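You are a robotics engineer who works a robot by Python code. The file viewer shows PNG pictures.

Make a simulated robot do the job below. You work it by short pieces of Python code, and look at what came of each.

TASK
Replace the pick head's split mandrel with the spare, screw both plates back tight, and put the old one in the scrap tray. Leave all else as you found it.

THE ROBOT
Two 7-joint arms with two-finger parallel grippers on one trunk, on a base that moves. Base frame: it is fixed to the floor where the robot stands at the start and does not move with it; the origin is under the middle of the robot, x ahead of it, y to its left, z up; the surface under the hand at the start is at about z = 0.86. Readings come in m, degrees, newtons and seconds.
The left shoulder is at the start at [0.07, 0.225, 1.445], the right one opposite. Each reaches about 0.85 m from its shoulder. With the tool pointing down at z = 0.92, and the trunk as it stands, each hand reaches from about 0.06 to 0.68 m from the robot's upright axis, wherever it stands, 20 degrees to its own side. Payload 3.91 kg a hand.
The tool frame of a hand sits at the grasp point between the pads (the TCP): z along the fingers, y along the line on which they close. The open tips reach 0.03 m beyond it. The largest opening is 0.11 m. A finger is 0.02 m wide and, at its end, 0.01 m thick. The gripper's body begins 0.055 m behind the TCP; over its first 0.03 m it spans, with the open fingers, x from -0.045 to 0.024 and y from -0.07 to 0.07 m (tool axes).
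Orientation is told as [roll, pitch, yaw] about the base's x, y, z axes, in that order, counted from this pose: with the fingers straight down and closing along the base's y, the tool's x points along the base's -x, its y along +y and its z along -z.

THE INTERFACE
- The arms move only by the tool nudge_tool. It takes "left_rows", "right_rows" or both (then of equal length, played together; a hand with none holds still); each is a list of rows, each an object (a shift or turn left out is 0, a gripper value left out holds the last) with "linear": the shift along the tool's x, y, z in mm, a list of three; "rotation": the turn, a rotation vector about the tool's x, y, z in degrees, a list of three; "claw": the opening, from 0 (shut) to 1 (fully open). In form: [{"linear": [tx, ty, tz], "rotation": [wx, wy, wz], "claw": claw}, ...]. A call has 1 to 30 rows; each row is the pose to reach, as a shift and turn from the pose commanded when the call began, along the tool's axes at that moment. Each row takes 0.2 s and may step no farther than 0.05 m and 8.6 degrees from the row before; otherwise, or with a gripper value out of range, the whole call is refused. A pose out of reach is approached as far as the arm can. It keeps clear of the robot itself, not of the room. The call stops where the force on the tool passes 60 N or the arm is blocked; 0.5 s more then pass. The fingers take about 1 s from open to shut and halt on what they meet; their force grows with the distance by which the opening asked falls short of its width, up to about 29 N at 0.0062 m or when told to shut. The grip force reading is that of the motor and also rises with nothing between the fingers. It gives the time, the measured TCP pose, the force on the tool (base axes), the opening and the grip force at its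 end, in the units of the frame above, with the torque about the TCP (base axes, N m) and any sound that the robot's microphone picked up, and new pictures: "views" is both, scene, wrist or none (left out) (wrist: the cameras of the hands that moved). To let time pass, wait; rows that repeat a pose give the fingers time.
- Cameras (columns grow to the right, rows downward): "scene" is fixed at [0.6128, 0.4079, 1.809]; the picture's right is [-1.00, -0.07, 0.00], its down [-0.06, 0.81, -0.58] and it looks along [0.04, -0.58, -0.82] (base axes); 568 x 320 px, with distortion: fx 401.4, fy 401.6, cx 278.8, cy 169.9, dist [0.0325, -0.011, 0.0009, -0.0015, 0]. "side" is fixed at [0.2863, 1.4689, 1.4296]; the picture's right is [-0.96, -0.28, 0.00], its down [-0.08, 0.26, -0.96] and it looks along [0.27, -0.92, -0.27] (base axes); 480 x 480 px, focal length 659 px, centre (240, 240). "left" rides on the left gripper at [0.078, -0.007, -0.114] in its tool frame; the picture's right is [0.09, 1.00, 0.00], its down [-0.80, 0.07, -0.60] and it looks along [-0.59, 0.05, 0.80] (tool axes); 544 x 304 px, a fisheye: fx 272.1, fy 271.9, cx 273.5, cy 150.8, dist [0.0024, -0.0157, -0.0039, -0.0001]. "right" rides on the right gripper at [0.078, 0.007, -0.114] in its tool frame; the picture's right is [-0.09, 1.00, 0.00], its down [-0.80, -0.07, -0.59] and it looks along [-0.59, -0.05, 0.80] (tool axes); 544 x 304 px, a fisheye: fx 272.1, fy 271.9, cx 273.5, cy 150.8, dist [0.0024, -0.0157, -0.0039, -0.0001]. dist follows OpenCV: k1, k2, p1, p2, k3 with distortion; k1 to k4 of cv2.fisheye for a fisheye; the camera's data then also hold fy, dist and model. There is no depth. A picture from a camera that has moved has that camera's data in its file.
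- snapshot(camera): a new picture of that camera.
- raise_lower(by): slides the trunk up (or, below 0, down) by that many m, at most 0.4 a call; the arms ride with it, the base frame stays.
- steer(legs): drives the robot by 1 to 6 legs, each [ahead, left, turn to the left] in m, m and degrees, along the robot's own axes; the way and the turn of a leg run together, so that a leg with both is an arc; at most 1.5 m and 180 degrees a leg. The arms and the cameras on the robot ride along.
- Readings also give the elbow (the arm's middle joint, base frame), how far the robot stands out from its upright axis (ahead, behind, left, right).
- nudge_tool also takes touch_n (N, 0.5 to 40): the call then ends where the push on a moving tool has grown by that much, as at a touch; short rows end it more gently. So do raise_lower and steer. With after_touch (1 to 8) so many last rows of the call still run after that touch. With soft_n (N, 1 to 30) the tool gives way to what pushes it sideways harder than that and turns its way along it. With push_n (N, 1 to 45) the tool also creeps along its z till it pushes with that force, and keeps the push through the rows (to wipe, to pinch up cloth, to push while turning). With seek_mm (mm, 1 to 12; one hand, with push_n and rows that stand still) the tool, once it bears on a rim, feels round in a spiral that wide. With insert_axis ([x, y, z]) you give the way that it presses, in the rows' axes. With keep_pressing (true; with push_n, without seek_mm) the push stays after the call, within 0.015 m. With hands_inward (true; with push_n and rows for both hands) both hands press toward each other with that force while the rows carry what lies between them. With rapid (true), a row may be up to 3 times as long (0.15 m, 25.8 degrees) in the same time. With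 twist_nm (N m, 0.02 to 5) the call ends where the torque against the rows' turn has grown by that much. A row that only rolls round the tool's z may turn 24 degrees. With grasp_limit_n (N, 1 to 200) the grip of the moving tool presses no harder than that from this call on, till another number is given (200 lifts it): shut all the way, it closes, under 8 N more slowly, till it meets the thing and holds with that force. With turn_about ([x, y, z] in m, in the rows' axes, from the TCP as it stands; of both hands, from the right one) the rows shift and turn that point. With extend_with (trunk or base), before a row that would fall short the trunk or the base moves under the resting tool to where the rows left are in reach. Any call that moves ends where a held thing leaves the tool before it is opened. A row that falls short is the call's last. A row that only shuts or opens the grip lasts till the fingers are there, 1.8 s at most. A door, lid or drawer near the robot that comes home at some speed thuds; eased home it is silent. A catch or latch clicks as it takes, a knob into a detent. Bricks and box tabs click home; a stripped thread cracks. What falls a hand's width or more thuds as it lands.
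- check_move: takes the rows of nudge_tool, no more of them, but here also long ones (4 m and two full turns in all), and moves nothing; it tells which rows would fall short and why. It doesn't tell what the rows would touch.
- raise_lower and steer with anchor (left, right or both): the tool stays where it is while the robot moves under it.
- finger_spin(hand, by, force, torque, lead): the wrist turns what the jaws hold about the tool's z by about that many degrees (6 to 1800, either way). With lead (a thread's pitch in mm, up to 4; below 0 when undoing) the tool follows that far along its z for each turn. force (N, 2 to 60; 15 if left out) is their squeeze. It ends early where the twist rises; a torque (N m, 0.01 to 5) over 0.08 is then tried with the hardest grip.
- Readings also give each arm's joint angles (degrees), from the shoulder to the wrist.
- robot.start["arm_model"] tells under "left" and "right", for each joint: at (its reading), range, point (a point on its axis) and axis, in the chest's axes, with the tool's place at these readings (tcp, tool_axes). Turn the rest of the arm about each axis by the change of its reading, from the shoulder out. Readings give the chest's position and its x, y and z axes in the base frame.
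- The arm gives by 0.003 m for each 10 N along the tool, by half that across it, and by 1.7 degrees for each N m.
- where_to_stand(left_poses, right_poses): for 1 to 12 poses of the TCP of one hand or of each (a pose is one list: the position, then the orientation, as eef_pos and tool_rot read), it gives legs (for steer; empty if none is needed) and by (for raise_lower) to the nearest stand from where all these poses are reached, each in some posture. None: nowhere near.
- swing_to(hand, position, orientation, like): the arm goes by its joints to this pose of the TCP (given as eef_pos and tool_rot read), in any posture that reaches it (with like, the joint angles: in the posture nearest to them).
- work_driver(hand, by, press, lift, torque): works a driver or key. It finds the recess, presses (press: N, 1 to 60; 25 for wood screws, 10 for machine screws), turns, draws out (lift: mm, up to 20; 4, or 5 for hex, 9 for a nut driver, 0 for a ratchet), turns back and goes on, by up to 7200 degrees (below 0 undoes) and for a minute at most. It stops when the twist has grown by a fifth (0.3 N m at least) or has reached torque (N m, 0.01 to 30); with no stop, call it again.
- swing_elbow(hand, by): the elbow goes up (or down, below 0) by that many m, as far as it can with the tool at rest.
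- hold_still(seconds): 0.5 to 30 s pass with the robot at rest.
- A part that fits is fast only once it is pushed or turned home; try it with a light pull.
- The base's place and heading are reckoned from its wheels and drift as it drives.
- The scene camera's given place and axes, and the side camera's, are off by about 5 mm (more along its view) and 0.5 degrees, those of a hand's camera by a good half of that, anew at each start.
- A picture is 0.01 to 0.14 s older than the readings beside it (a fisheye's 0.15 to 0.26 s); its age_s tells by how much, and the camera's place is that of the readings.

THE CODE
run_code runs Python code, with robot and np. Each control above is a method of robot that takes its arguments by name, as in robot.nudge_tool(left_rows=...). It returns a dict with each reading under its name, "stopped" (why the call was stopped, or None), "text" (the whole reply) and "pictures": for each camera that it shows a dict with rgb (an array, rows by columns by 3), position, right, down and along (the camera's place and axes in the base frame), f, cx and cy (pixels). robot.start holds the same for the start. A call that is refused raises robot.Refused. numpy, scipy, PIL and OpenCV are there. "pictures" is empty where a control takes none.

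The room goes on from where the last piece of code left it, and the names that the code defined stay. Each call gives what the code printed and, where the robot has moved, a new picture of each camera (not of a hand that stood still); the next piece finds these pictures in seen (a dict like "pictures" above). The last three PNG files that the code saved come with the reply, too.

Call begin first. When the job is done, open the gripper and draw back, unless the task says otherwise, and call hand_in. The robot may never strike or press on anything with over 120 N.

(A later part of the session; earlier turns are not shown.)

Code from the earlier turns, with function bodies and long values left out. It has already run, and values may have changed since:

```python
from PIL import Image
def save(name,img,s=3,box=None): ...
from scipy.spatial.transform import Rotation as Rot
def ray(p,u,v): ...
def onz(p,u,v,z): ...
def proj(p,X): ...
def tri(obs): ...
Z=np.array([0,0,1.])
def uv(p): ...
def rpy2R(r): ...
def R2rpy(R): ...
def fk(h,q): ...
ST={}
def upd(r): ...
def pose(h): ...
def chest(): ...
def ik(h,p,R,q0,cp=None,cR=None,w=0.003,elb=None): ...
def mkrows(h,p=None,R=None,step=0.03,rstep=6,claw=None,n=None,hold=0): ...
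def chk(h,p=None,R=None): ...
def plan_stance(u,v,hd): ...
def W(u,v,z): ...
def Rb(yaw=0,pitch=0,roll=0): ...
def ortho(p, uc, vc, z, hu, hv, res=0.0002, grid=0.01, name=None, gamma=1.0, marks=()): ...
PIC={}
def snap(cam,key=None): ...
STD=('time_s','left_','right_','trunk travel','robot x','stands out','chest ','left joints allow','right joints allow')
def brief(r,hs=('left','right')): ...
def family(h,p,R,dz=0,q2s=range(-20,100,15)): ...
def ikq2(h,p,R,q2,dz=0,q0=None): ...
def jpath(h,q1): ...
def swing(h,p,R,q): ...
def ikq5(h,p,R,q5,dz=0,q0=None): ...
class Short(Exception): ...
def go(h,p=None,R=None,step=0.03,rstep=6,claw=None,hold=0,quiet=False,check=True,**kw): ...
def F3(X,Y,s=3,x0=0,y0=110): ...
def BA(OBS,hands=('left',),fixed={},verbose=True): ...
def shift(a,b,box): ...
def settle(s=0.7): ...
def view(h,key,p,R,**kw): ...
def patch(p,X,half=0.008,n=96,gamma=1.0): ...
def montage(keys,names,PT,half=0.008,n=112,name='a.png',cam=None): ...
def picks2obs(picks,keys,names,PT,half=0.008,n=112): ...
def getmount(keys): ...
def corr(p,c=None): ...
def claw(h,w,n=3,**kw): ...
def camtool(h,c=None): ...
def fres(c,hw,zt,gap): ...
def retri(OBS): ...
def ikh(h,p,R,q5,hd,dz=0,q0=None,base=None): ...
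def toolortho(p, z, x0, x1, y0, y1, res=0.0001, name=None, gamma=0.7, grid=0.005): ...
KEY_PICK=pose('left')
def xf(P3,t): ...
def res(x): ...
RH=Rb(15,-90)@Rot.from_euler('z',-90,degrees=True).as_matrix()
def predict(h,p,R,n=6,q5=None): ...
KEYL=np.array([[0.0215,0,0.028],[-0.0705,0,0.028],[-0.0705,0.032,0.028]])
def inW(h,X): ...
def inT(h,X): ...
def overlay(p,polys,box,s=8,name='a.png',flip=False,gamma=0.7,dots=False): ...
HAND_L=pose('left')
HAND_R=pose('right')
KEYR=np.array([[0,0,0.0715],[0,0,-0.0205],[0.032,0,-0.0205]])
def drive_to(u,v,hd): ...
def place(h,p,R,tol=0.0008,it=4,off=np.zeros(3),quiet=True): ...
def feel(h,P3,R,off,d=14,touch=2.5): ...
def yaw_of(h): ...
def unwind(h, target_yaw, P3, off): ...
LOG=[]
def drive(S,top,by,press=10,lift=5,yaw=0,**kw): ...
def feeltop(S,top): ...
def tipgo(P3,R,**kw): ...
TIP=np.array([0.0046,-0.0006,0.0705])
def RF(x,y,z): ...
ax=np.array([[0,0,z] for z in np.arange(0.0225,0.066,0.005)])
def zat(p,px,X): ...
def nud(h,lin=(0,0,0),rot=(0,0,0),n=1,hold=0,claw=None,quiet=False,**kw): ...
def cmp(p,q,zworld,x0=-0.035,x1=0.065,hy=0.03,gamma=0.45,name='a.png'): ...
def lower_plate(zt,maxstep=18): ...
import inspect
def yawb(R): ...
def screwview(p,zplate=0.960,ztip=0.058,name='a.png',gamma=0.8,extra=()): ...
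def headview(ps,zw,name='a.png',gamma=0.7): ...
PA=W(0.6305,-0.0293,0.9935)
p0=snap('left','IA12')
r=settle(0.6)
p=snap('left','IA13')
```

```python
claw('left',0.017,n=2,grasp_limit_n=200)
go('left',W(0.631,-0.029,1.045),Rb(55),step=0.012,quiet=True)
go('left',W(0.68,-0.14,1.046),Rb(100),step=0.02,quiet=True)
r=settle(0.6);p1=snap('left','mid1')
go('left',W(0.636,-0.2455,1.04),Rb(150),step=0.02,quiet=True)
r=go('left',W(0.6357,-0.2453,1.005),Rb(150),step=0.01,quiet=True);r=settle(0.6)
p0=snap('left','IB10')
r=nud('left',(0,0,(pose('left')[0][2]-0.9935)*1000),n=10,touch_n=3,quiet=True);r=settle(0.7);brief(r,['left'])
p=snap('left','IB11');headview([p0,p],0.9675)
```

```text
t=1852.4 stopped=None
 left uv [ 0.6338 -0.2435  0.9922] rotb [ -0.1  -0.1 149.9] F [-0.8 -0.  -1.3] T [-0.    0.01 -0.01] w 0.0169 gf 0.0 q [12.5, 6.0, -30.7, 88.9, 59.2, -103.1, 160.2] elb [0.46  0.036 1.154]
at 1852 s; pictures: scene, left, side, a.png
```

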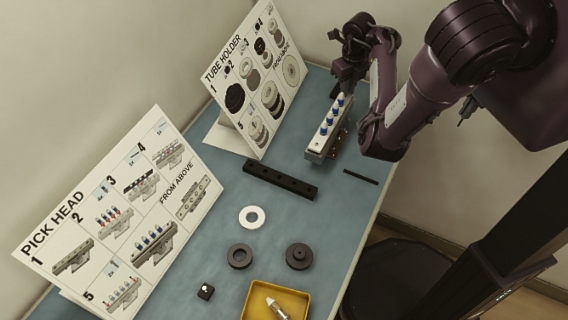

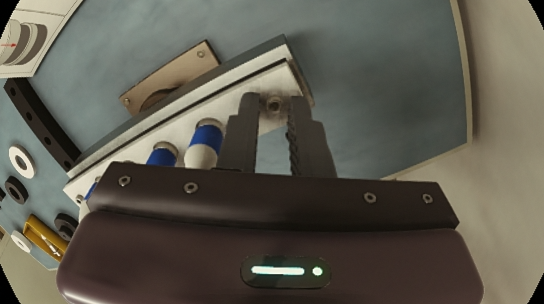

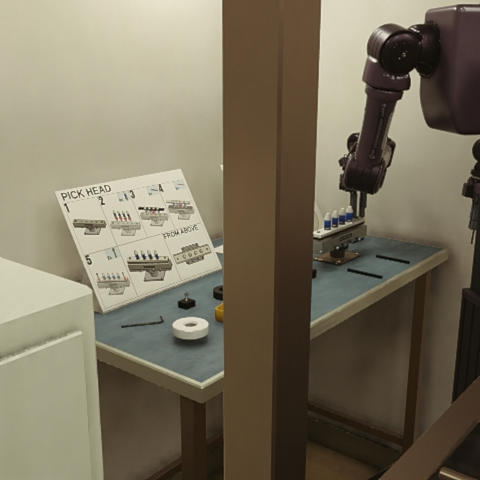

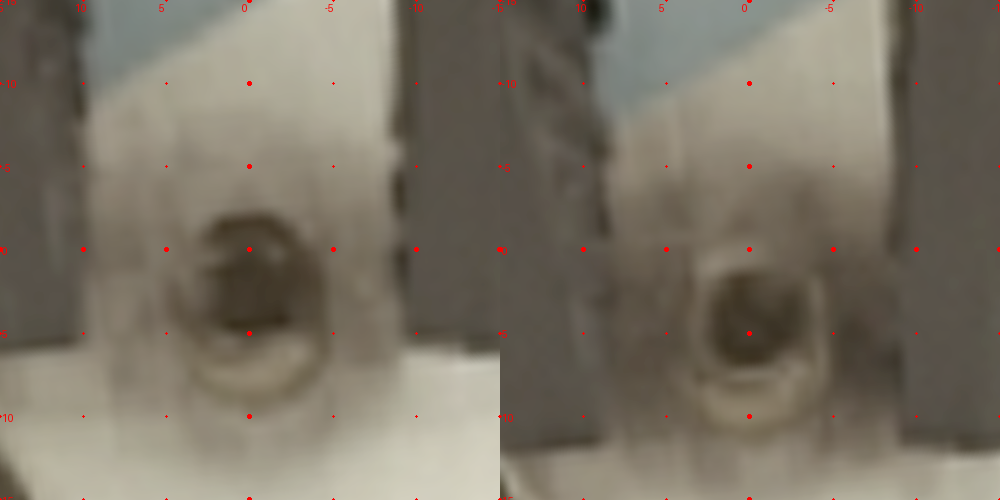

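```python
r=nud('left',(2.9,-0.4,-1.0),n=3,quiet=True);r=settle(0.7);brief(r,['left'])
p=snap('left','IB12');headview([PIC['IB8'],p],0.9675)
```

```text
t=1854.1 stopped=None
 left uv [ 0.6361 -0.2454  0.9943] rotb [ -0.1  -0.1 149.9] F [ 0.6 -0.3 -0.3] T [ 0.01  0.01 -0.04] w 0.0169 gf 0.1 q [12.9, 5.8, -30.3, 88.4, 59.0, -103.2, 160.0] elb [0.457 0.034 1.154]
at 1854 s; pictures: scene, side, a.png
```

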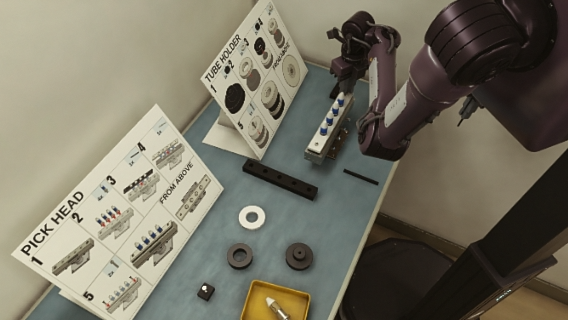

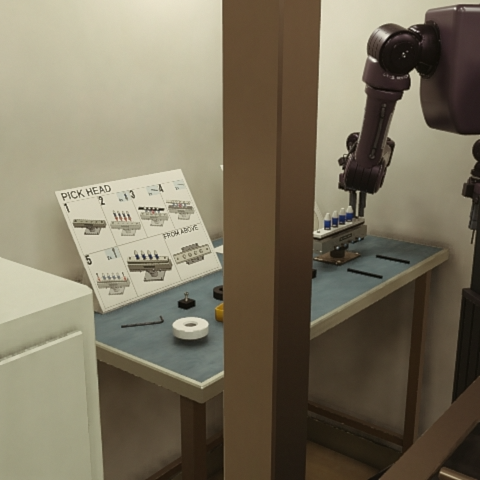

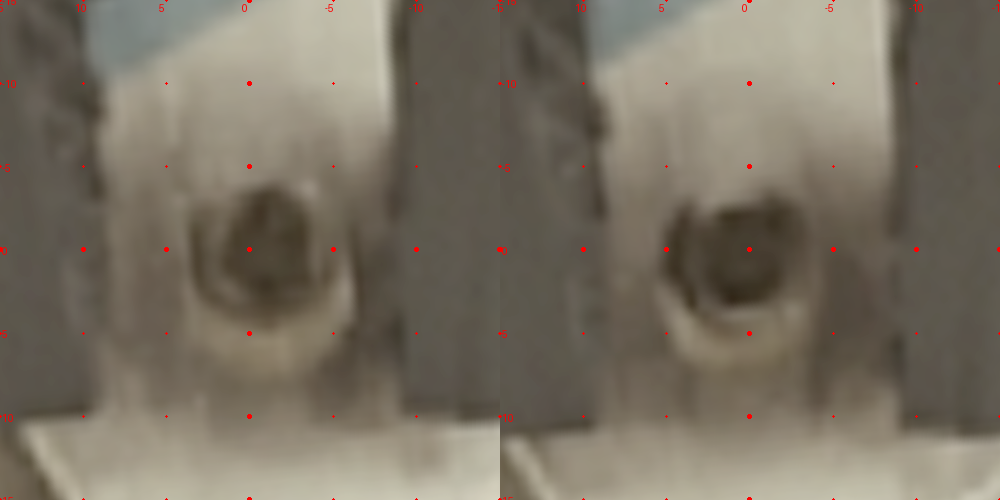

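```python
r=nud('left',(0,0.4,0.8),n=1,quiet=True)
r=upd(robot.finger_spin(hand='left',by=810,force=15,lead=0.8));brief(r,['left'])
r=settle(0.6);brief(r,['left'])
p=snap('left','IB13');headview([PIC['IA13'],p],0.9660)
```

```text
t=1916.6 stopped=None
 left uv [ 0.6365 -0.2452  0.9955] rotb [-0.   0.1 -0.9] F [ 0.5  1.  -0.6] T [-0.02 -0.03  0.02] w 0.0148 gf 0.1 q [5.6, 0.6, -15.8, 94.2, 12.7, -99.7, 41.7] elb [0.419 0.042 1.146]
  >> fingers rolled: 810.0
  >> strokes: 9
t=1917.2 stopped=None
 left uv [ 0.6365 -0.2451  0.9954] rotb [-0.   0.1 -0.9] F [ 0.8 -1.1  0.1] T [-0.01 -0.   -0.03] w 0.0148 gf 0.0 q [5.6, 0.6, -15.8, 94.2, 12.7, -99.7, 41.7] elb [0.419 0.042 1.146]
at 1917 s; pictures: scene, left, side, a.png
```

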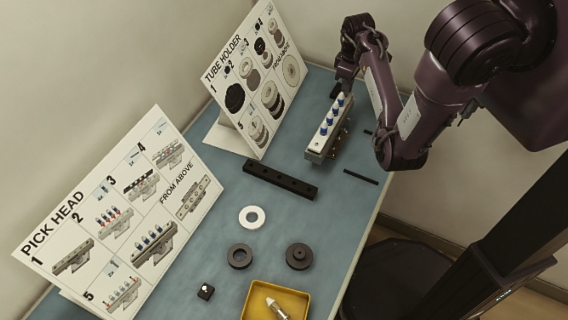

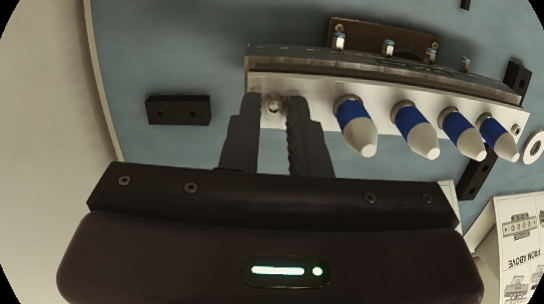

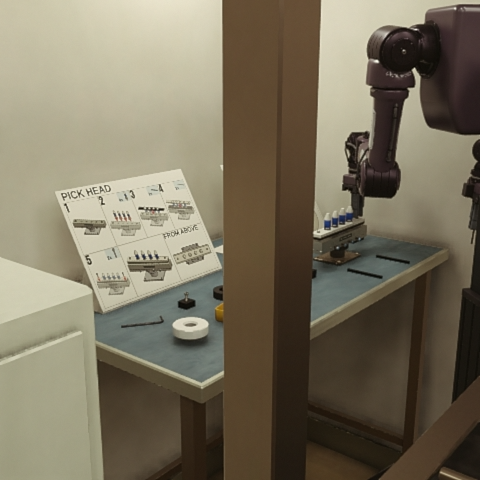

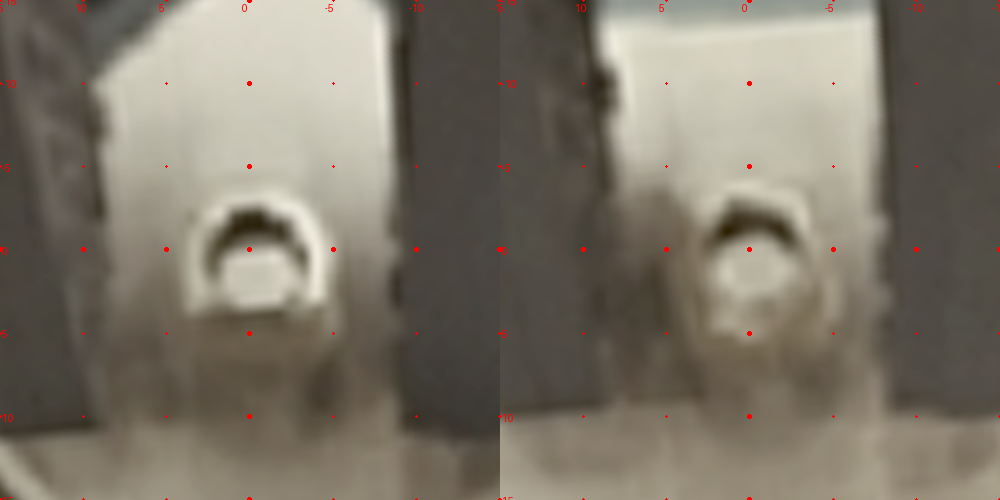

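```python
claw('left',0.020,n=2,grasp_limit_n=200)
go('left',W(0.636,-0.2455,1.02),Rb(5),step=0.012,quiet=True)
r=go('left',W(0.56,-0.24,1.01),Rb(15),step=0.02);
for r_ in LOG:
    print('t',r_['time_s'],'|',[l for l in r_['text'].split('\n') if not l.startswith(STD)])
print('KEYR',KEYR);print('KEYL',KEYL);print('TIP',TIP,'ax',ax)
print(HAND_R,HAND_L,KEY_PICK)
p=snap('right','Rk0');Image.fromarray(p['rgb']).resize((1088,608),Image.LANCZOS).save('b.png')
for k in ['K0','K1','K2','K3','K4','R1','R2','R3','R4','H1','H1l','H2','H3','H3r','D1','V1','V2','E1','E2','E3']: print(k,PIC[k].get('hand'),uv(PIC[k]['tcp']),yawb(PIC[k]['R']))
```

```text
t=1920.6 stopped=None
 left uv [ 0.5596 -0.2404  1.0096] rotb [ 0.  -0.1 14.8] F [ 0.1 -0.2 -0.3] T [0.03 0.01 0.01] w 0.0199 gf 0.1 q [-0.3, 5.8, -28.8, 105.2, 22.0, -102.9, 61.8] elb [0.407 0.08  1.146]
t 414.5 | ['turned: -91.0']
t 478.0 | ['turned: -675.0']
t 566.4 | ['turned: -511.0', 'stopped: it comes no further out']
t 670.5 | ['turned: -584.0']
t 731.8 | ['turned: -664.0']
t 805.6 | ['turned: -41.0']
t 870.2 | ['turned: -663.0']
t 945.3 | ['turned: 0.0', 'stopped: the bit has found no recess']
KEYR [[ 0.      0.      0.0715]
 [ 0.      0.     -0.0205]
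 [ 0.032   0.     -0.0205]]
KEYL [[ 0.0215  0.      0.028 ]
 [-0.0705  0.      0.028 ]
 [-0.0705  0.032   0.028 ]]
TIP [ 0.0046 -0.0006  0.0705] ax [[0.     0.     0.0225]
 [0.     0.     0.0275]
 [0.     0.     0.0325]
 [0.     0.     0.0375]
 [0.     0.     0.0425]
 [0.     0.     0.0475]
 [0.     0.     0.0525]
 [0.     0.     0.0575]
 [0.     0.     0.0625]]
(array([ 0.3672, -0.385 ,  1.0018]), array([[-0.1513, -0.0049,  0.9885],
       [-0.9885,  0.0025, -0.1512],
       [-0.0017, -1.    , -0.0052]])) (array([ 0.417 , -0.3921,  1.0291]), array([[ 0.9893, -0.1461,  0.0003],
       [-0.1461, -0.9893,  0.0017],
       [ 0.    , -0.0017, -1.    ]])) (array([ 0.3438, -0.4984,  0.8904]), array([[-0.898 , -0.4399, -0.0023],
       [-0.4399,  0.898 ,  0.0008],
       [ 0.0017,  0.0017, -1.    ]]))
K0 left [ 0.4983 -0.2035  1.0002] [ 0.   0.  20.1]
K1 left [ 0.5207 -0.2771  0.9665] [-0.   0.2 45.1]
K2 left [ 0.5109 -0.3226  0.9224] [ 0.   0.2 49.4]
K3 left [ 0.5142 -0.3224  0.8909] [ 0.   0.2 49.4]
K4 left [ 0.5129 -0.3218  0.8904] [ 0.1  0.1 49.4]
R1 right [ 0.5976 -0.2179  1.0468] [-0.5  0.2 59.9]
R2 right [ 0.6319 -0.2517  1.0482] [ 0.1 -0.3 95.1]
R3 right [ 0.6301 -0.2217  1.0492] [  0.2   0.1 140. ]
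R4 right [ 0.5803 -0.2087  1.0406] [  0.2 -15.4  50. ]
H1 right [ 0.4183 -0.2262  1.0017] [-89.7   0.2 105.1]
H1l left [ 0.538  -0.1951  1.0289] [   0.     0.  -165.1]
H2 right [ 0.4873 -0.2076  1.002 ] [-89.8   0.  105.2]
H3 left [ 0.539  -0.1936  1.0534] [  -0.2   -0.1 -165.2]
H3r right [ 0.49   -0.2084  1.0008] [-89.8  -0.1 104.7]
D1 right [ 0.6321 -0.2493  1.0435] [  0.1   0.2 100.1]
V1 left [0.518  0.072  0.9867] [  0.1 -45.1 -26.8]
V2 left [0.518  0.0719 0.9868] [  0.1 -45.1 -26.8]
E1 left [ 0.6036 -0.2222  1.0506] [ 0.1 -0.1 30.1]
E2 left [ 0.6591 -0.3117  0.9981] [ 0.   0.2 15. ]
E3 left [ 0.6896 -0.3449  0.9533] [-0.1  0.  10.1]
at 1921 s; pictures: scene, left, side, b.png
```

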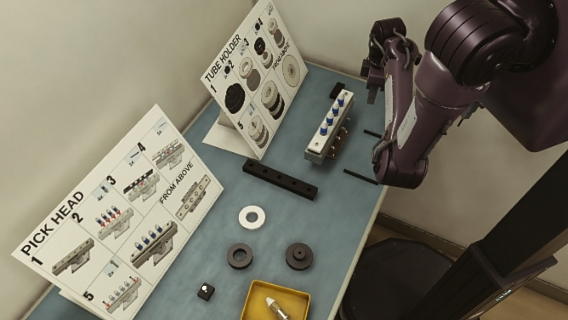

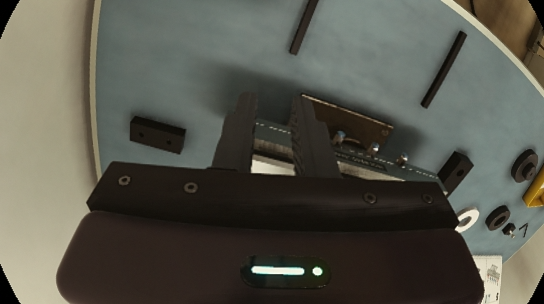

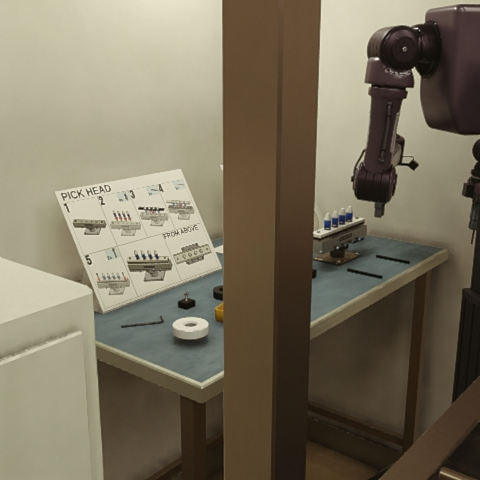

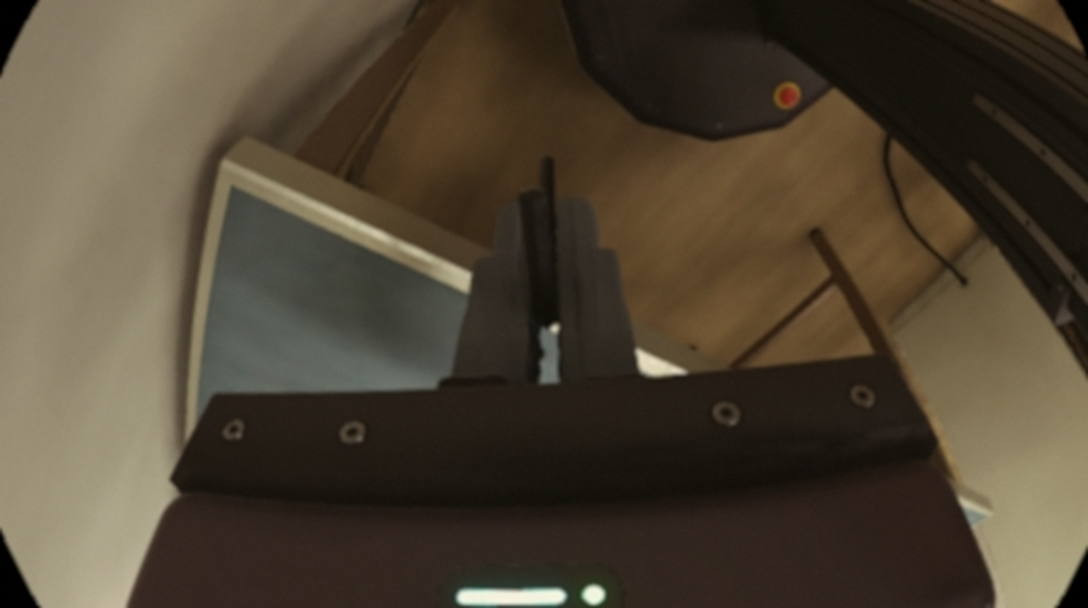

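```python
go('left',W(0.49,-0.19,0.99),Rb(20),step=0.02,quiet=True)
r=go('left',W(0.47,-0.17,0.935),Rb(15),step=0.02)
for y in (-45,-110,-175):
    r=go('left',W(0.47,-0.17,0.935),Rb(y))
r=go('left',W(0.46,-0.17,1.01),Rb(-175),step=0.02)
print(ST['robot x, y, heading'])
```

```text
t=1923.8 stopped=None
 left uv [ 0.4709 -0.1707  0.9346] rotb [-0.3  0.2 15.1] F [-0.4  0.2 -0.1] T [ 0.01 -0.01  0.01] w 0.0199 gf 0.1 q [-19.0, 12.3, -34.6, 110.6, 25.4, -87.6, 65.7] elb [0.355 0.166 1.157]
t=1926.5 stopped=None
 left uv [ 0.4693 -0.1709  0.9366] rotb [  0.1   0.1 -45.3] F [-0.9  0.1 -0.3] T [ 0.01 -0.02 -0.06] w 0.0199 gf 0.1 q [-20.3, 11.6, -28.4, 111.2, -1.7, -88.2, 26.4] elb [0.348 0.165 1.161]
t=1929.1 stopped=None
 left uv [ 0.4701 -0.171   0.9345] rotb [  -0.1    0.3 -109.8] F [-0.  -0.2  0.8] T [ 0.02 -0.01 -0.01] w 0.0199 gf 0.1 q [-19.4, 9.4, -21.8, 109.7, -31.2, -88.2, -15.6] elb [0.347 0.156 1.155]
t=1931.7 stopped=None
 left uv [ 0.47   -0.1691  0.9352] rotb [   0.4   -0.3 -175.2] F [-0.2  0.2 -0.3] T [-0.02  0.02 -0.03] w 0.0199 gf 0.1 q [-16.3, 6.5, -16.2, 106.7, -61.9, -87.8, -56.4] elb [0.351 0.137 1.149]
t=1933.7 stopped=None
 left uv [ 0.4588 -0.1708  1.0094] rotb [  -0.3    0.1 -174.9] F [0.6 0.6 0.4] T [0.02 0.01 0.01] w 0.0199 gf 0.1 q [-23.3, 5.0, -21.7, 122.7, -25.0, -100.3, -88.9] elb [0.316 0.152 1.16 ]
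[0.1506, -0.1239, -62.9]
at 1934 s; pictures: scene, left, side
```

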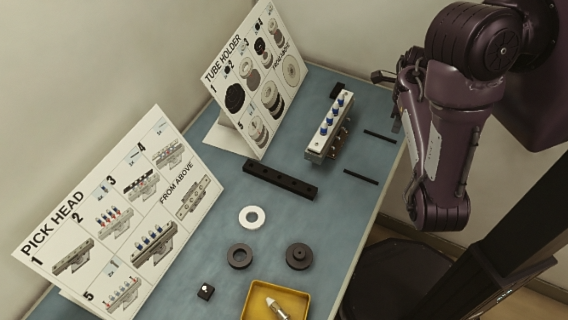

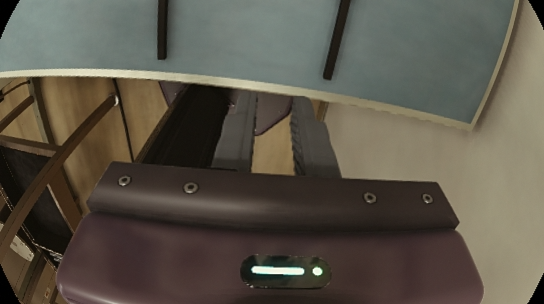

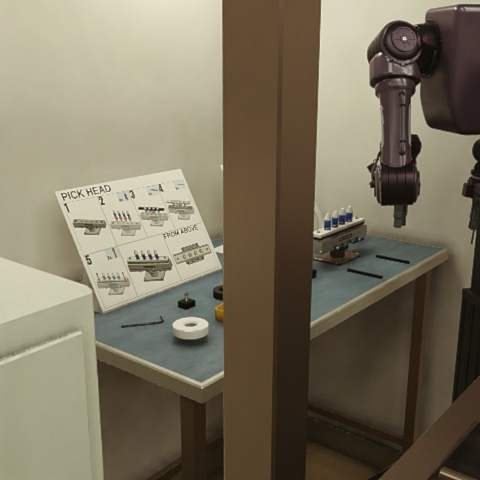

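```python
drive_to(0.182,-0.051,-8)
print(robot.check_move(right_rows=mkrows('right',W(0.4183,-0.2262,1.0017),RH,0.02,6)[:30])['text'])
print(PIC['H1'].keys())
```

```text
None
None
base [ 0.1849 -0.0541  0.    ] -9.2
t=1936.4 stopped=None
 left uv [ 0.4749 -0.0073  1.01  ] rotb [  -0.2    0.1 -144.7] F [0.2 0.3 0.3] T [-0.04 -0.01  0.  ] w 0.0199 gf 0.1 q [-23.3, 5.0, -21.8, 122.6, -25.0, -100.3, -88.9] elb [0.188 0.195 1.163]
 right uv [ 0.4159 -0.2093  0.9982] rotb [-0.2 -5.4 68.6] F [0.6 0.4 0.2] T [-0.02  0.01 -0.02] w 0.0047 gf 29.3 q [-36.2, 3.0, -12.6, 128.6, -18.5, -90.3, -47.6] elb [ 0.053 -0.268  1.192]
every row is in reach
dict_keys(['position', 'right', 'down', 'along', 'f', 'cx', 'cy', 'fy', 'dist', 'model', 'age_s', 'rgb', 'tcp', 'R', 'hand'])
at 1936 s; pictures: scene, right, left, side
```

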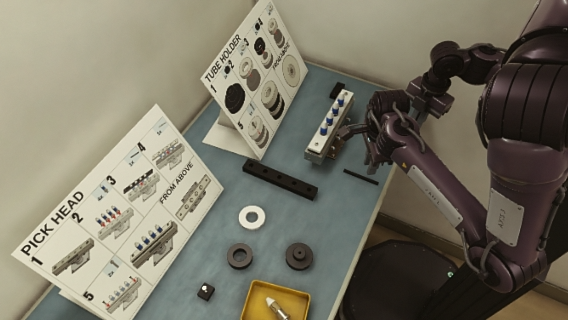

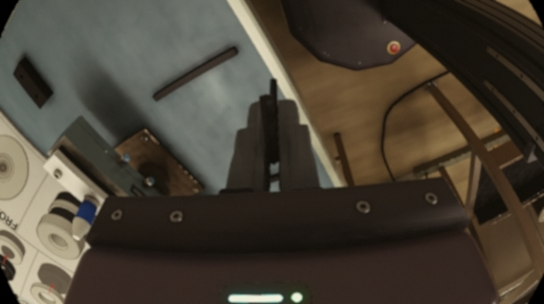

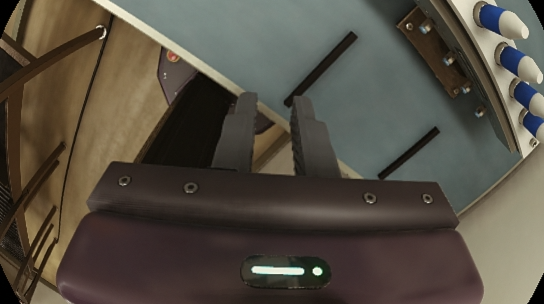

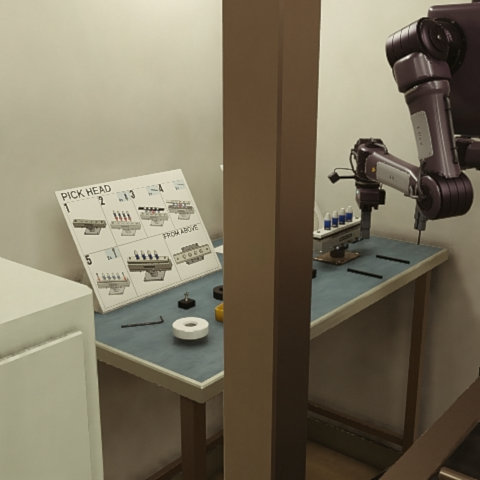

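```python
from scipy.spatial.transform import Slerp
def stepto(h,p,R,n=3,vmin=-0.385,**kw):
    p0,R0=pose(h); sl=Slerp([0,1],Rot.from_matrix([R0,R]))
    for i in range(1,n+1):
        f=i/n
        r=go(h,p0+(p-p0)*f,sl([f]).as_matrix()[0],**kw)
        if r['stopped']: raise Short('stopped')
        if uv(np.array(r[h+'_elbow']))[1]<vmin: raise Short('elbow near wall')
    return r
r=stepto('right',W(0.4400,-0.2210,1.0017),RH,n=4)
```

```text
t=1938.1 stopped=stopped in row 4 (right hand): the arm was blocked (forearm on something outside); the commanded pose is now the measured one
 right uv [ 0.421  -0.2074  1.0003] rotb [-15.2  -9.2  74.1] F [ 0.6  0.1 -0.4] T [ 0.06  0.01 -0.05] w 0.0047 gf 29.1 q [-34.7, 31.2, -27.1, 132.3, -5.3, -70.3, -36.1] elb [ 0.056 -0.407  1.217]
  >> the right forearm leant on something, up to 60 N
  >> stops so far: 1
  >> stopped in row 4 (right hand): the arm was blocked (forearm on something outside); the commanded pose is now the measured one
Traceback (most recent call last):
  File "code163", line 10, in <module>
    r=stepto('right',W(0.4400,-0.2210,1.0017),RH,n=4)
  File "code163", line 7, in stepto
    if r['stopped']: raise Short('stopped')
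                     ^^^^^^^^^^^^^^^^^^^^^^
Short: stopped
at 1938 s; pictures: scene, right, left, side
```

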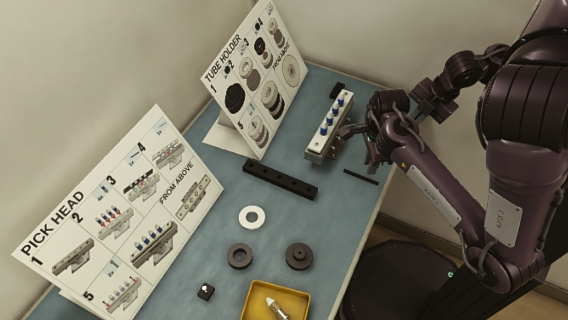

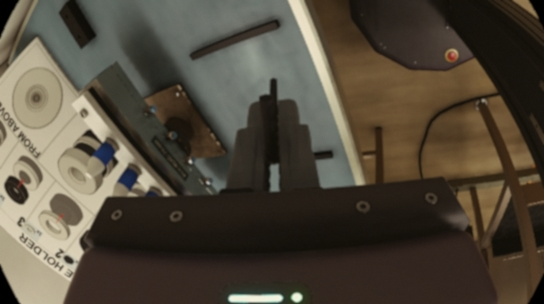

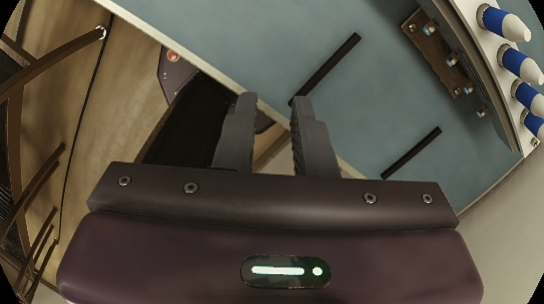

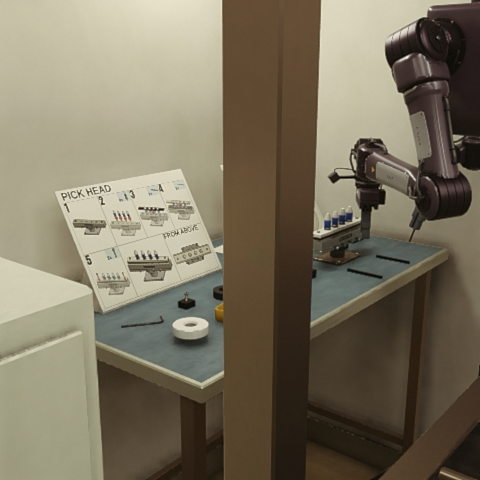

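```python
MISHAP=['t=1938 right forearm/elbow leant on the wall, up to 60 N']
r=upd(robot.swing_elbow(hand='right',by=-0.025));brief(r,['right'])
print(r['text'])
print(robot.start['arm_model']['right'])
```

```text
t=1938.6 stopped=None
 right uv [ 0.4227 -0.2071  1.001 ] rotb [-15.2  -9.2  74.1] F [-0.6  0.4  0.6] T [ 0.01 -0.02 -0.02] w 0.0047 gf 29.3 q [-34.5, 31.2, -27.2, 132.3, -5.3, -70.4, -36.0] elb [ 0.056 -0.407  1.217]
  >> right hand out of reach, approached as far as the arm can: row 1
  >> the right forearm leant on something, up to 21 N
  >> stops so far: 1
time_s: 1938.6
left_eef_pos: [0.4347, -0.1984, 1.0082]
left_tool_rot: [-0.3, -0.1, -168.1]
left_force: [-0.5, -0.5, -0.1]
left_wrist_torque: [0.01, -0.01, 0.0]
left_grip_width: 0.0199
left_gripper_force: 0.0
left_joint angles: [-23.2, 5.0, -21.9, 122.6, -25.0, -100.4, -88.8]
left_elbow: [0.2525, 0.1044, 1.1612]
right_eef_pos: [0.3063, -0.3574, 1.001]
right_tool_rot: [-15.2, -9.2, 50.8]
right_force: [-0.4, 0.6, 0.6]
right_wrist_torque: [0.0, -0.02, -0.02]
right_grip_width: 0.0047
right_gripper_force: 29.3
right_joint angles: [-34.5, 31.2, -27.2, 132.3, -5.3, -70.4, -36.0]
right_elbow: [-0.1092, -0.3964, 1.2174]
right hand out of reach, approached as far as the arm can: row 1
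the right forearm leant on something, up to 21 N
trunk travel left (down, up): [-0.938, 0.002]
robot x, y, heading: [0.1432, -0.1182, -32.7]
stands out: [0.36, 0.265, 0.309, 0.448]
chest position: [0.1492, -0.1182, 1.4431]
chest axes: [[0.8418, -0.5398, -0.0013], [0.5398, 0.8418, -0.0003], [0.0012, -0.0005, 1.0]]
stops so far: 1
{'at': [-14.83, 134.06, -33.76, 121.37, -26.76, 15.14, 122.4], 'range': [[-66.0, 170.0], [-23.0, 147.0], [-147.0, 147.0], [2.0, 144.0], [-84.0, 84.0], [-115.0, 115.0], [-172.0, 172.0]], 'point': [[0.0657, -0.1518, 0.0007], [0.0657, -0.2218, 0.0009], [0.0816, -0.2863, 0.0616], [0.1326, -0.4447, 0.1913], [0.288, -0.449, -0.0484], [0.2988, -0.4657, -0.1208], [0.299, -0.4659, -0.1758]], 'axis': [[0.0, -1.0, 0.0022], [-0.9674, 0.0006, 0.2531], [0.176, -0.7171, 0.6744], [0.6888, 0.5791, 0.436], [0.5163, -0.8141, 0.2657], [0.8442, 0.5361, 0.0022], [0.0044, -0.0028, -1.0]], 'slides': [False, False, False, False, False, False, False], 'tcp': [0.2996, -0.4662, -0.3107], 'tool_axes': [[-1.0, -0.0004, -0.0044], [-0.0004, 1.0, -0.0028], [0.0044, -0.0028, -1.0]]}
at 1939 s; pictures: scene, side
```

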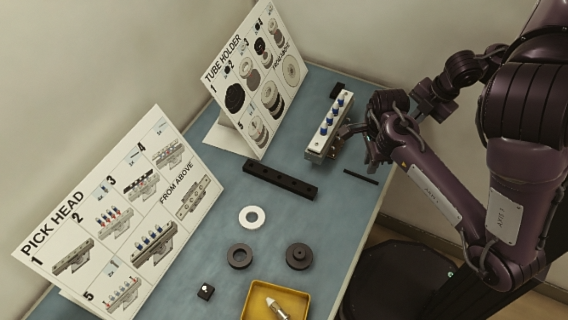

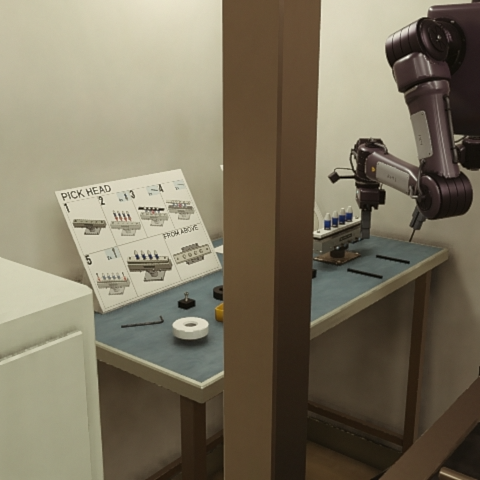

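```python
r=upd(robot.steer(legs=[[-0.02,0.08,0]]));brief(r)
r=settle(0.6);brief(r,['right'])
x,y,h=ST['robot x, y, heading'];print(uv(np.array([x,y,0])),h+23.3)
```

```text
t=1940.3 stopped=None
 left uv [0.4711 0.0721 1.0089] rotb [  -0.2   -0.1 -144.9] F [-0.2  0.  -0.1] T [-0.03 -0.03  0.  ] w 0.0199 gf 0.1 q [-23.2, 5.0, -21.9, 122.6, -25.0, -100.4, -88.8] elb [0.183 0.278 1.159]
 right uv [ 0.417  -0.1252  1.0001] rotb [-15.2  -9.1  74.1] F [ 1.  -0.2  0. ] T [ 0.01 -0.02 -0.01] w 0.0047 gf 28.5 q [-34.5, 31.2, -27.3, 132.4, -5.3, -70.5, -36.0] elb [ 0.053 -0.324  1.22 ]
  >> stops so far: 1
t=1940.9 stopped=None
 right uv [ 0.4171 -0.1245  1.0004] rotb [-15.2  -9.2  74. ] F [ 0.7 -0.8 -0.1] T [-0.01  0.02 -0.02] w 0.0047 gf 29.3 q [-34.5, 31.2, -27.2, 132.4, -5.3, -70.4, -36.0] elb [ 0.053 -0.324  1.22 ]
  >> stops so far: 1
[0.1745 0.0329 0.    ] -9.499999999999996
at 1941 s; pictures: scene, right, left, side
```

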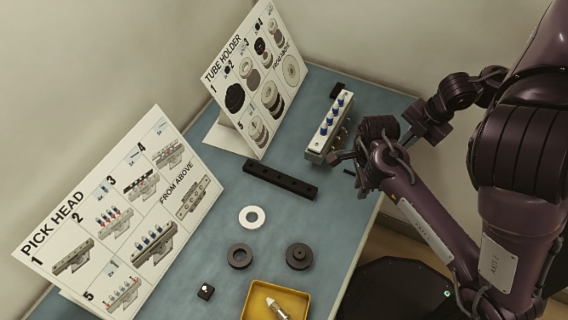

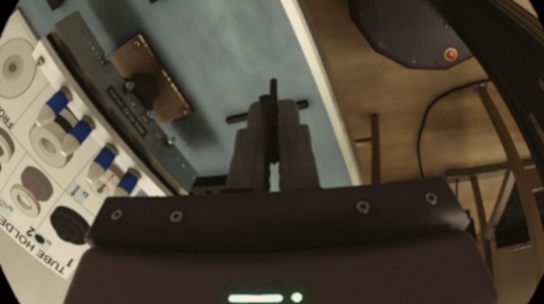

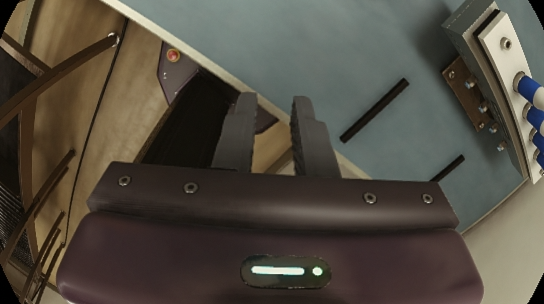

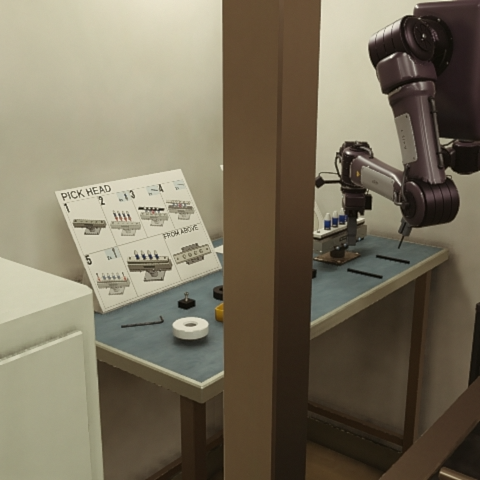

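```python
p=snap('left','LF1');q=snap('right','RF1')
names=[n for n,v in globals().items() if inspect.isfunction(v)];print(names)
ortho(corr(p),0.0,0.3,0.0,0.8,0.8,res=0.002,grid=0.1,name='a.png',gamma=0.6)
ortho(corr(q),0.0,0.3,0.0,0.8,0.8,res=0.002,grid=0.1,name='b.png',gamma=0.6)
```

```text
['save', 'ray', 'onz', 'proj', 'tri', 'uv', 'rpy2R', 'R2rpy', 'fk', 'least_squares', 'upd', 'pose', 'chest', 'ik', 'brief', 'mkrows', 'go', 'chk', 'plan_stance', 'W', 'Rb', 'ortho', 'snap', 'family', 'view', 'ikq2', 'jpath', 'swing', 'ikq5', 'F3', 'corr', 'BA', 'shift', 'settle', 'patch', 'montage', 'picks2obs', 'getmount', 'claw', 'camtool', 'fres', 'retri', 'ikh', 'toolortho', 'nud', 'xf', 'res', 'predict', 'inW', 'inT', 'overlay', 'drive_to', 'place', 'feel', 'yaw_of', 'unwind', 'drive', 'feeltop', 'tipgo', 'RF', 'zat', 'cmp', 'lower_plate', 'f', 'yawb', 'screwview', 'headview', 'stepto']
at 1941 s; pictures: a.png, b.png
```

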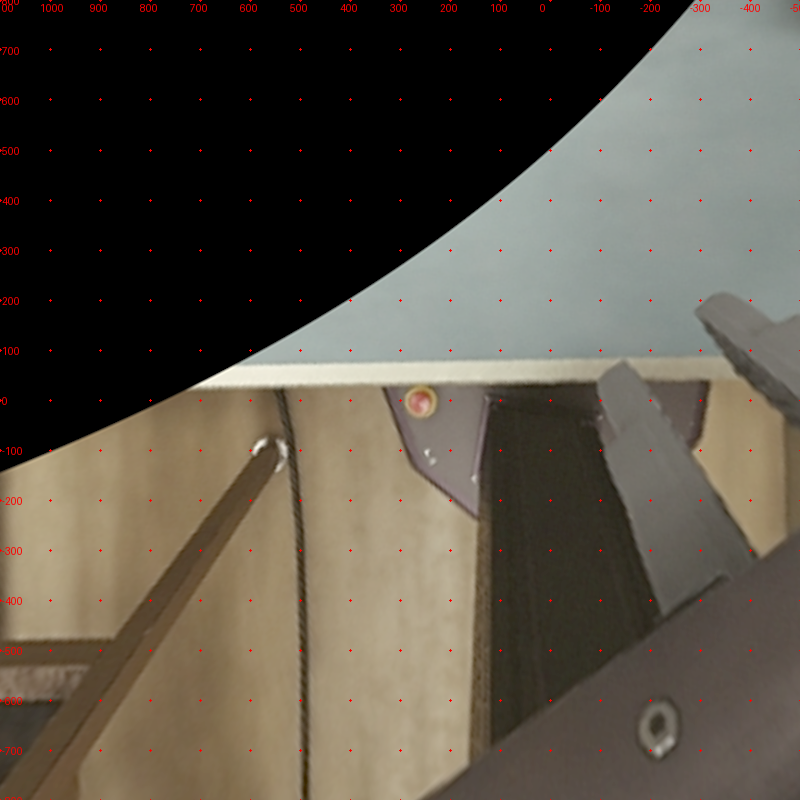

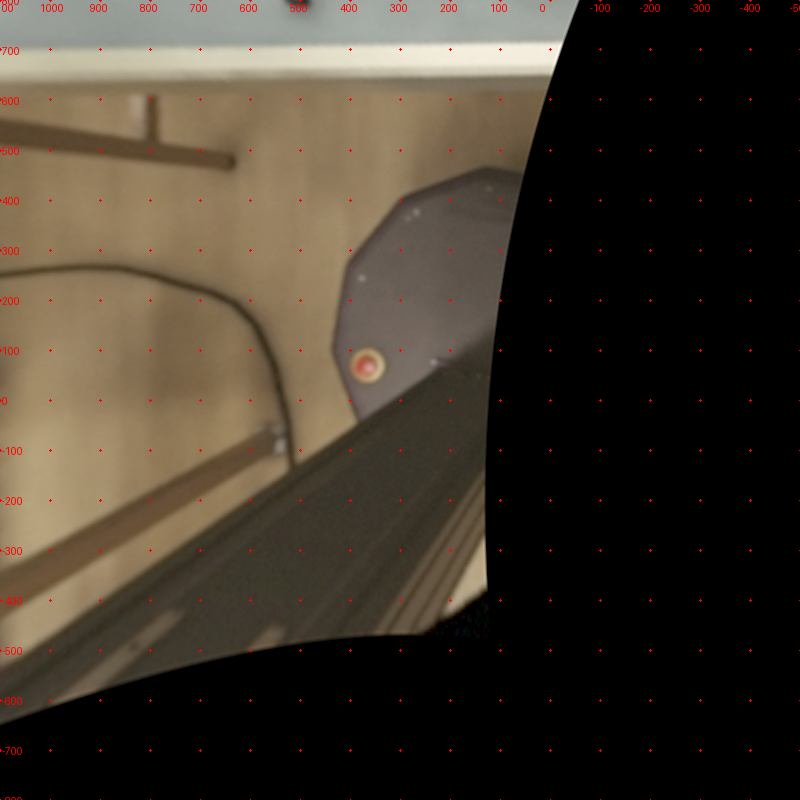

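```python
plan_stance(0.175,0.165,-9.5)
drive_to(0.175,0.165,-9.5)
```

```text
left_eef_pos [0.4718 0.2015 1.0087]
right_eef_pos [0.4175 0.0076 1.0004]
left_elbow [0.1836 0.4101 1.1588]
right_elbow [ 0.0531 -0.1917  1.22  ]
None
base [0.1741 0.1591 0.    ] -9.599999999999998
t=1942.8 stopped=None
 left uv [0.471  0.2018 1.0092] rotb [  -0.2    0.  -144.9] F [-0.4  0.  -0.5] T [-0.06  0.01 -0.01] w 0.0199 gf 0.1 q [-23.2, 5.0, -21.9, 122.6, -25.0, -100.4, -88.8] elb [0.184 0.408 1.16 ]
 right uv [0.4167 0.0045 1.0003] rotb [-15.2  -9.1  74. ] F [-0.1  0.6 -1. ] T [-0.02 -0.03 -0.02] w 0.0047 gf 28.7 q [-34.5, 31.2, -27.3, 132.4, -5.3, -70.5, -36.0] elb [ 0.051 -0.194  1.217]
  >> stops so far: 1
at 1943 s; pictures: scene, right, left, side
```

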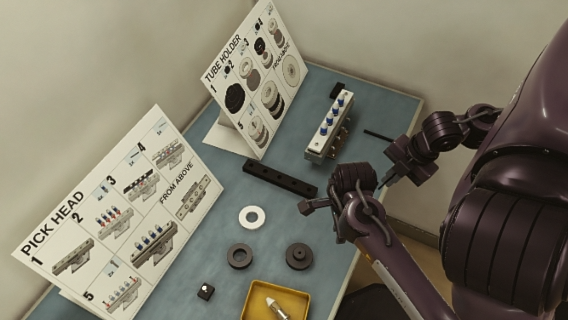

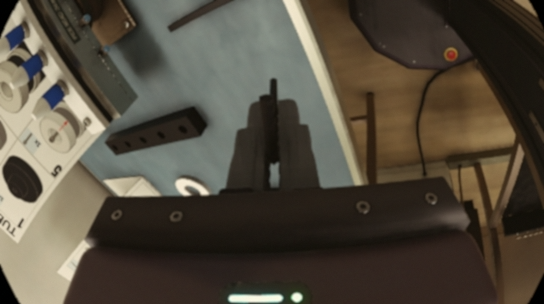

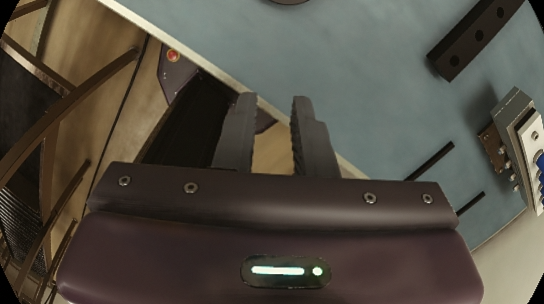

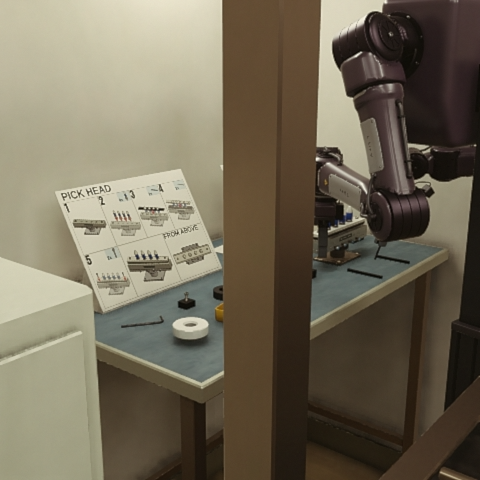

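```python
HR=W(0.490,0.0,1.002)
r=go('right',HR,step=0.015)
predict('right',HR,RH)
r=stepto('right',HR,RH,n=6,vmin=-0.33,rstep=4)
```

```text
t=1944.2 stopped=None
 right uv [0.4907 0.0003 1.0032] rotb [-15.1  -9.1  73.8] F [0.1 0.  0.3] T [-0.01 -0.    0.  ] w 0.0047 gf 29.0 q [-25.6, 12.9, -18.4, 124.1, -16.3, -77.5, -43.1] elb [ 0.089 -0.116  1.168]
  >> stops so far: 1
   [-26.  29. -30. 126.   5. -61. -49.] 0.0 elb [ 0.082 -0.186  1.197] wr [ 0.398 -0.014  1.168]
   [-30.  33. -35. 125.  20. -43. -61.] 0.0 elb [ 0.067 -0.201  1.213] wr [ 0.365 -0.017  1.144]
   [-33.  35. -38. 122.  26. -24. -66.] 0.0 elb [ 0.058 -0.209  1.224] wr [ 0.338 -0.022  1.114]
   [-33.  36. -40. 116.  29.  -6. -69.] 0.0 elb [ 0.056 -0.212  1.228] wr [ 0.319 -0.029  1.079]
   [-32.  36. -41. 108.  31.  12. -70.] 0.0 elb [ 0.061 -0.21   1.224] wr [ 0.308 -0.039  1.041]
   [-29.  34. -43.  99.  32.  29. -71.] 0.0 elb [ 0.071 -0.203  1.213] wr [ 0.307 -0.049  1.002]
t=1945.4 stopped=None
 right uv [ 0.4897 -0.0001  1.0023] rotb [-27.7 -10.7  79.7] F [ 0.9  0.7 -0.6] T [0.   0.02 0.01] w 0.0047 gf 29.0 q [-21.7, 35.8, -35.2, 126.2, 3.6, -61.3, -40.0] elb [ 0.103 -0.223  1.203]
  >> stops so far: 1
t=1946.7 stopped=None
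 right uv [0.4891 0.0002 1.0023] rotb [-41.  -10.9  85.3] F [-0.3  0.3  0.3] T [0.   0.   0.03] w 0.0047 gf 28.8 q [-19.3, 43.5, -49.4, 124.9, 28.1, -44.7, -52.8] elb [ 0.111 -0.253  1.224]
  >> stops so far: 1
t=1948.1 stopped=None
 right uv [ 0.4904 -0.0019  1.0032] rotb [-53.2 -10.   90.8] F [-0.2  0.9 -1.2] T [-0.01  0.03  0.01] w 0.0047 gf 28.5 q [-21.1, 44.8, -53.3, 121.5, 36.5, -27.5, -59.4] elb [ 0.104 -0.257  1.229]
  >> stops so far: 1
t=1950.1 stopped=None
 right uv [0.492  0.0009 1.0006] rotb [-65.8  -7.2  96.8] F [ 0.9 -0.6  0. ] T [ 0.01 -0.01  0.  ] w 0.0047 gf 28.7 q [-21.2, 44.0, -56.0, 114.9, 40.5, -9.6, -63.1] elb [ 0.103 -0.252  1.225]
  >> stops so far: 1
t=1951.3 stopped=None
 right uv [ 0.4897 -0.0001  1.0027] rotb [-78.4  -4.4 100.8] F [-0.2 -1.2 -1.2] T [0.03 0.01 0.  ] w 0.0047 gf 28.1 q [-21.2, 42.3, -57.8, 107.4, 44.4, 8.0, -63.9] elb [ 0.102 -0.244  1.222]
  >> stops so far: 1
t=1952.6 stopped=None
 right uv [0.4903 0.0025 1.0028] rotb [-89.6  -0.1 104.9] F [-0.5 -0.9 -0.1] T [0.01 0.03 0.  ] w 0.0047 gf 29.1 q [-19.2, 39.5, -58.8, 98.6, 46.8, 23.5, -64.2] elb [ 0.111 -0.235  1.212]
  >> stops so far: 1
at 1953 s; pictures: scene, right, side
```

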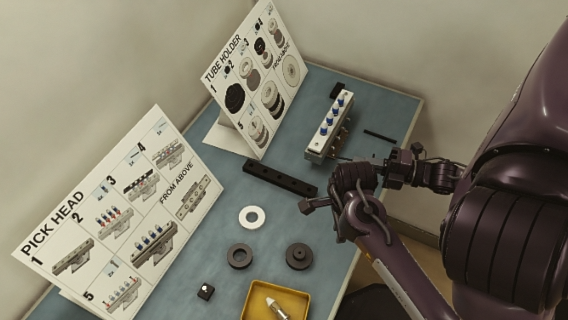

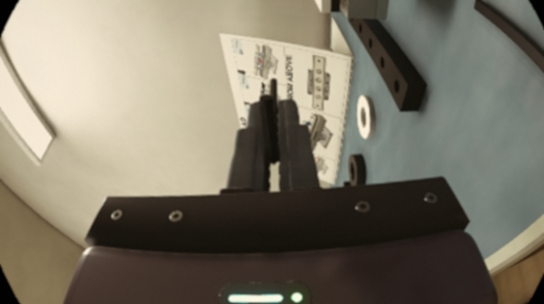

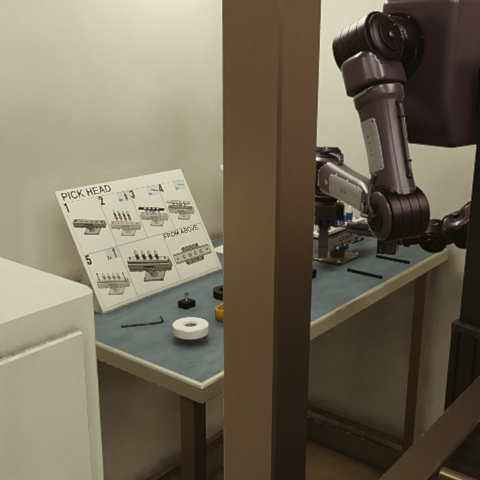

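```python
HL=HR+(HAND_L[0]-HAND_R[0]);RL=Rb(-165)
print(uv(HL))
go('left',W(0.53,0.14,1.05),Rb(-160),step=0.02)
go('left',HL+Z*0.027+RL[:,0]*0.02,RL,step=0.015)
r=go('left',HL+Z*0.022,RL,step=0.008);r=settle(0.8);brief(r)
p=snap('left','RS0')
A=toolortho(p,p['tcp'][2]-pose('right')[0][2],-0.045,0.035,-0.03,0.03,gamma=0.6)
B=toolortho(PIC['H3'],PIC['H3']['tcp'][2]-1.001,-0.045,0.035,-0.03,0.03,gamma=0.6)
Image.fromarray(np.hstack([np.array(A),np.array(B)])).save('a.png')
pr,Rr=pose('right');pl,Rl=pose('left')
print('right tcp in left',Rl.T@(pr-pl)*1000,'axis',Rl.T@Rr[:,2],'tip',Rl.T@(pr+Rr@TIP-pl)*1000)
```

```text
[0.5385 0.0132 1.0293]
t=1954.1 stopped=None
 left uv [0.5306 0.1418 1.0509] rotb [   0.1   -0.2 -160. ] F [ 0.3 -0.9  0. ] T [ 0.01 -0.01 -0.02] w 0.0199 gf 0.1 q [-8.8, -6.8, -22.4, 113.8, -28.1, -110.3, -102.5] elb [0.25  0.335 1.146]
  >> stops so far: 1
t=1958.2 stopped=None
 left uv [0.5593 0.017  1.058 ] rotb [  -0.1    0.3 -165.1] F [-0.2 -0.5  0. ] T [-0.   -0.04  0.02] w 0.0199 gf 0.0 q [17.7, -6.4, -52.8, 90.3, 32.5, -108.9, -134.1] elb [0.375 0.307 1.166]
  >> stops so far: 1
t=1959.2 stopped=None
 left uv [0.5378 0.0146 1.0493] rotb [  -0.1   -0.4 -165. ] F [-0.7 -0.4  0.4] T [ 0.   -0.01  0.02] w 0.0199 gf 0.0 q [15.7, -5.8, -55.1, 91.8, 32.8, -108.3, -132.2] elb [0.36  0.313 1.16 ]
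  >> stops so far: 1
t=1960.0 stopped=None
 left uv [0.538  0.0147 1.0493] rotb [  -0.1   -0.4 -165. ] F [-0.2  0.1 -0.8] T [0.01 0.05 0.01] w 0.0199 gf 0.1 q [15.7, -5.8, -55.0, 91.8, 32.8, -108.4, -132.2] elb [0.36  0.313 1.16 ]
 right uv [0.4895 0.0003 1.0026] rotb [-89.5  -0.1 104.8] F [ 0.1  1.1 -0.6] T [-0.01 -0.    0.02] w 0.0047 gf 29.1 q [-19.2, 39.4, -58.8, 98.5, 46.9, 23.6, -64.3] elb [ 0.111 -0.235  1.212]
  >> stops so far: 1
right tcp in left [-50.2131   1.3916  47.0493] axis [1.     0.0035 0.0017] tip [20.2714  6.2369 46.5721]
at 1960 s; pictures: scene, left, side, a.png
```

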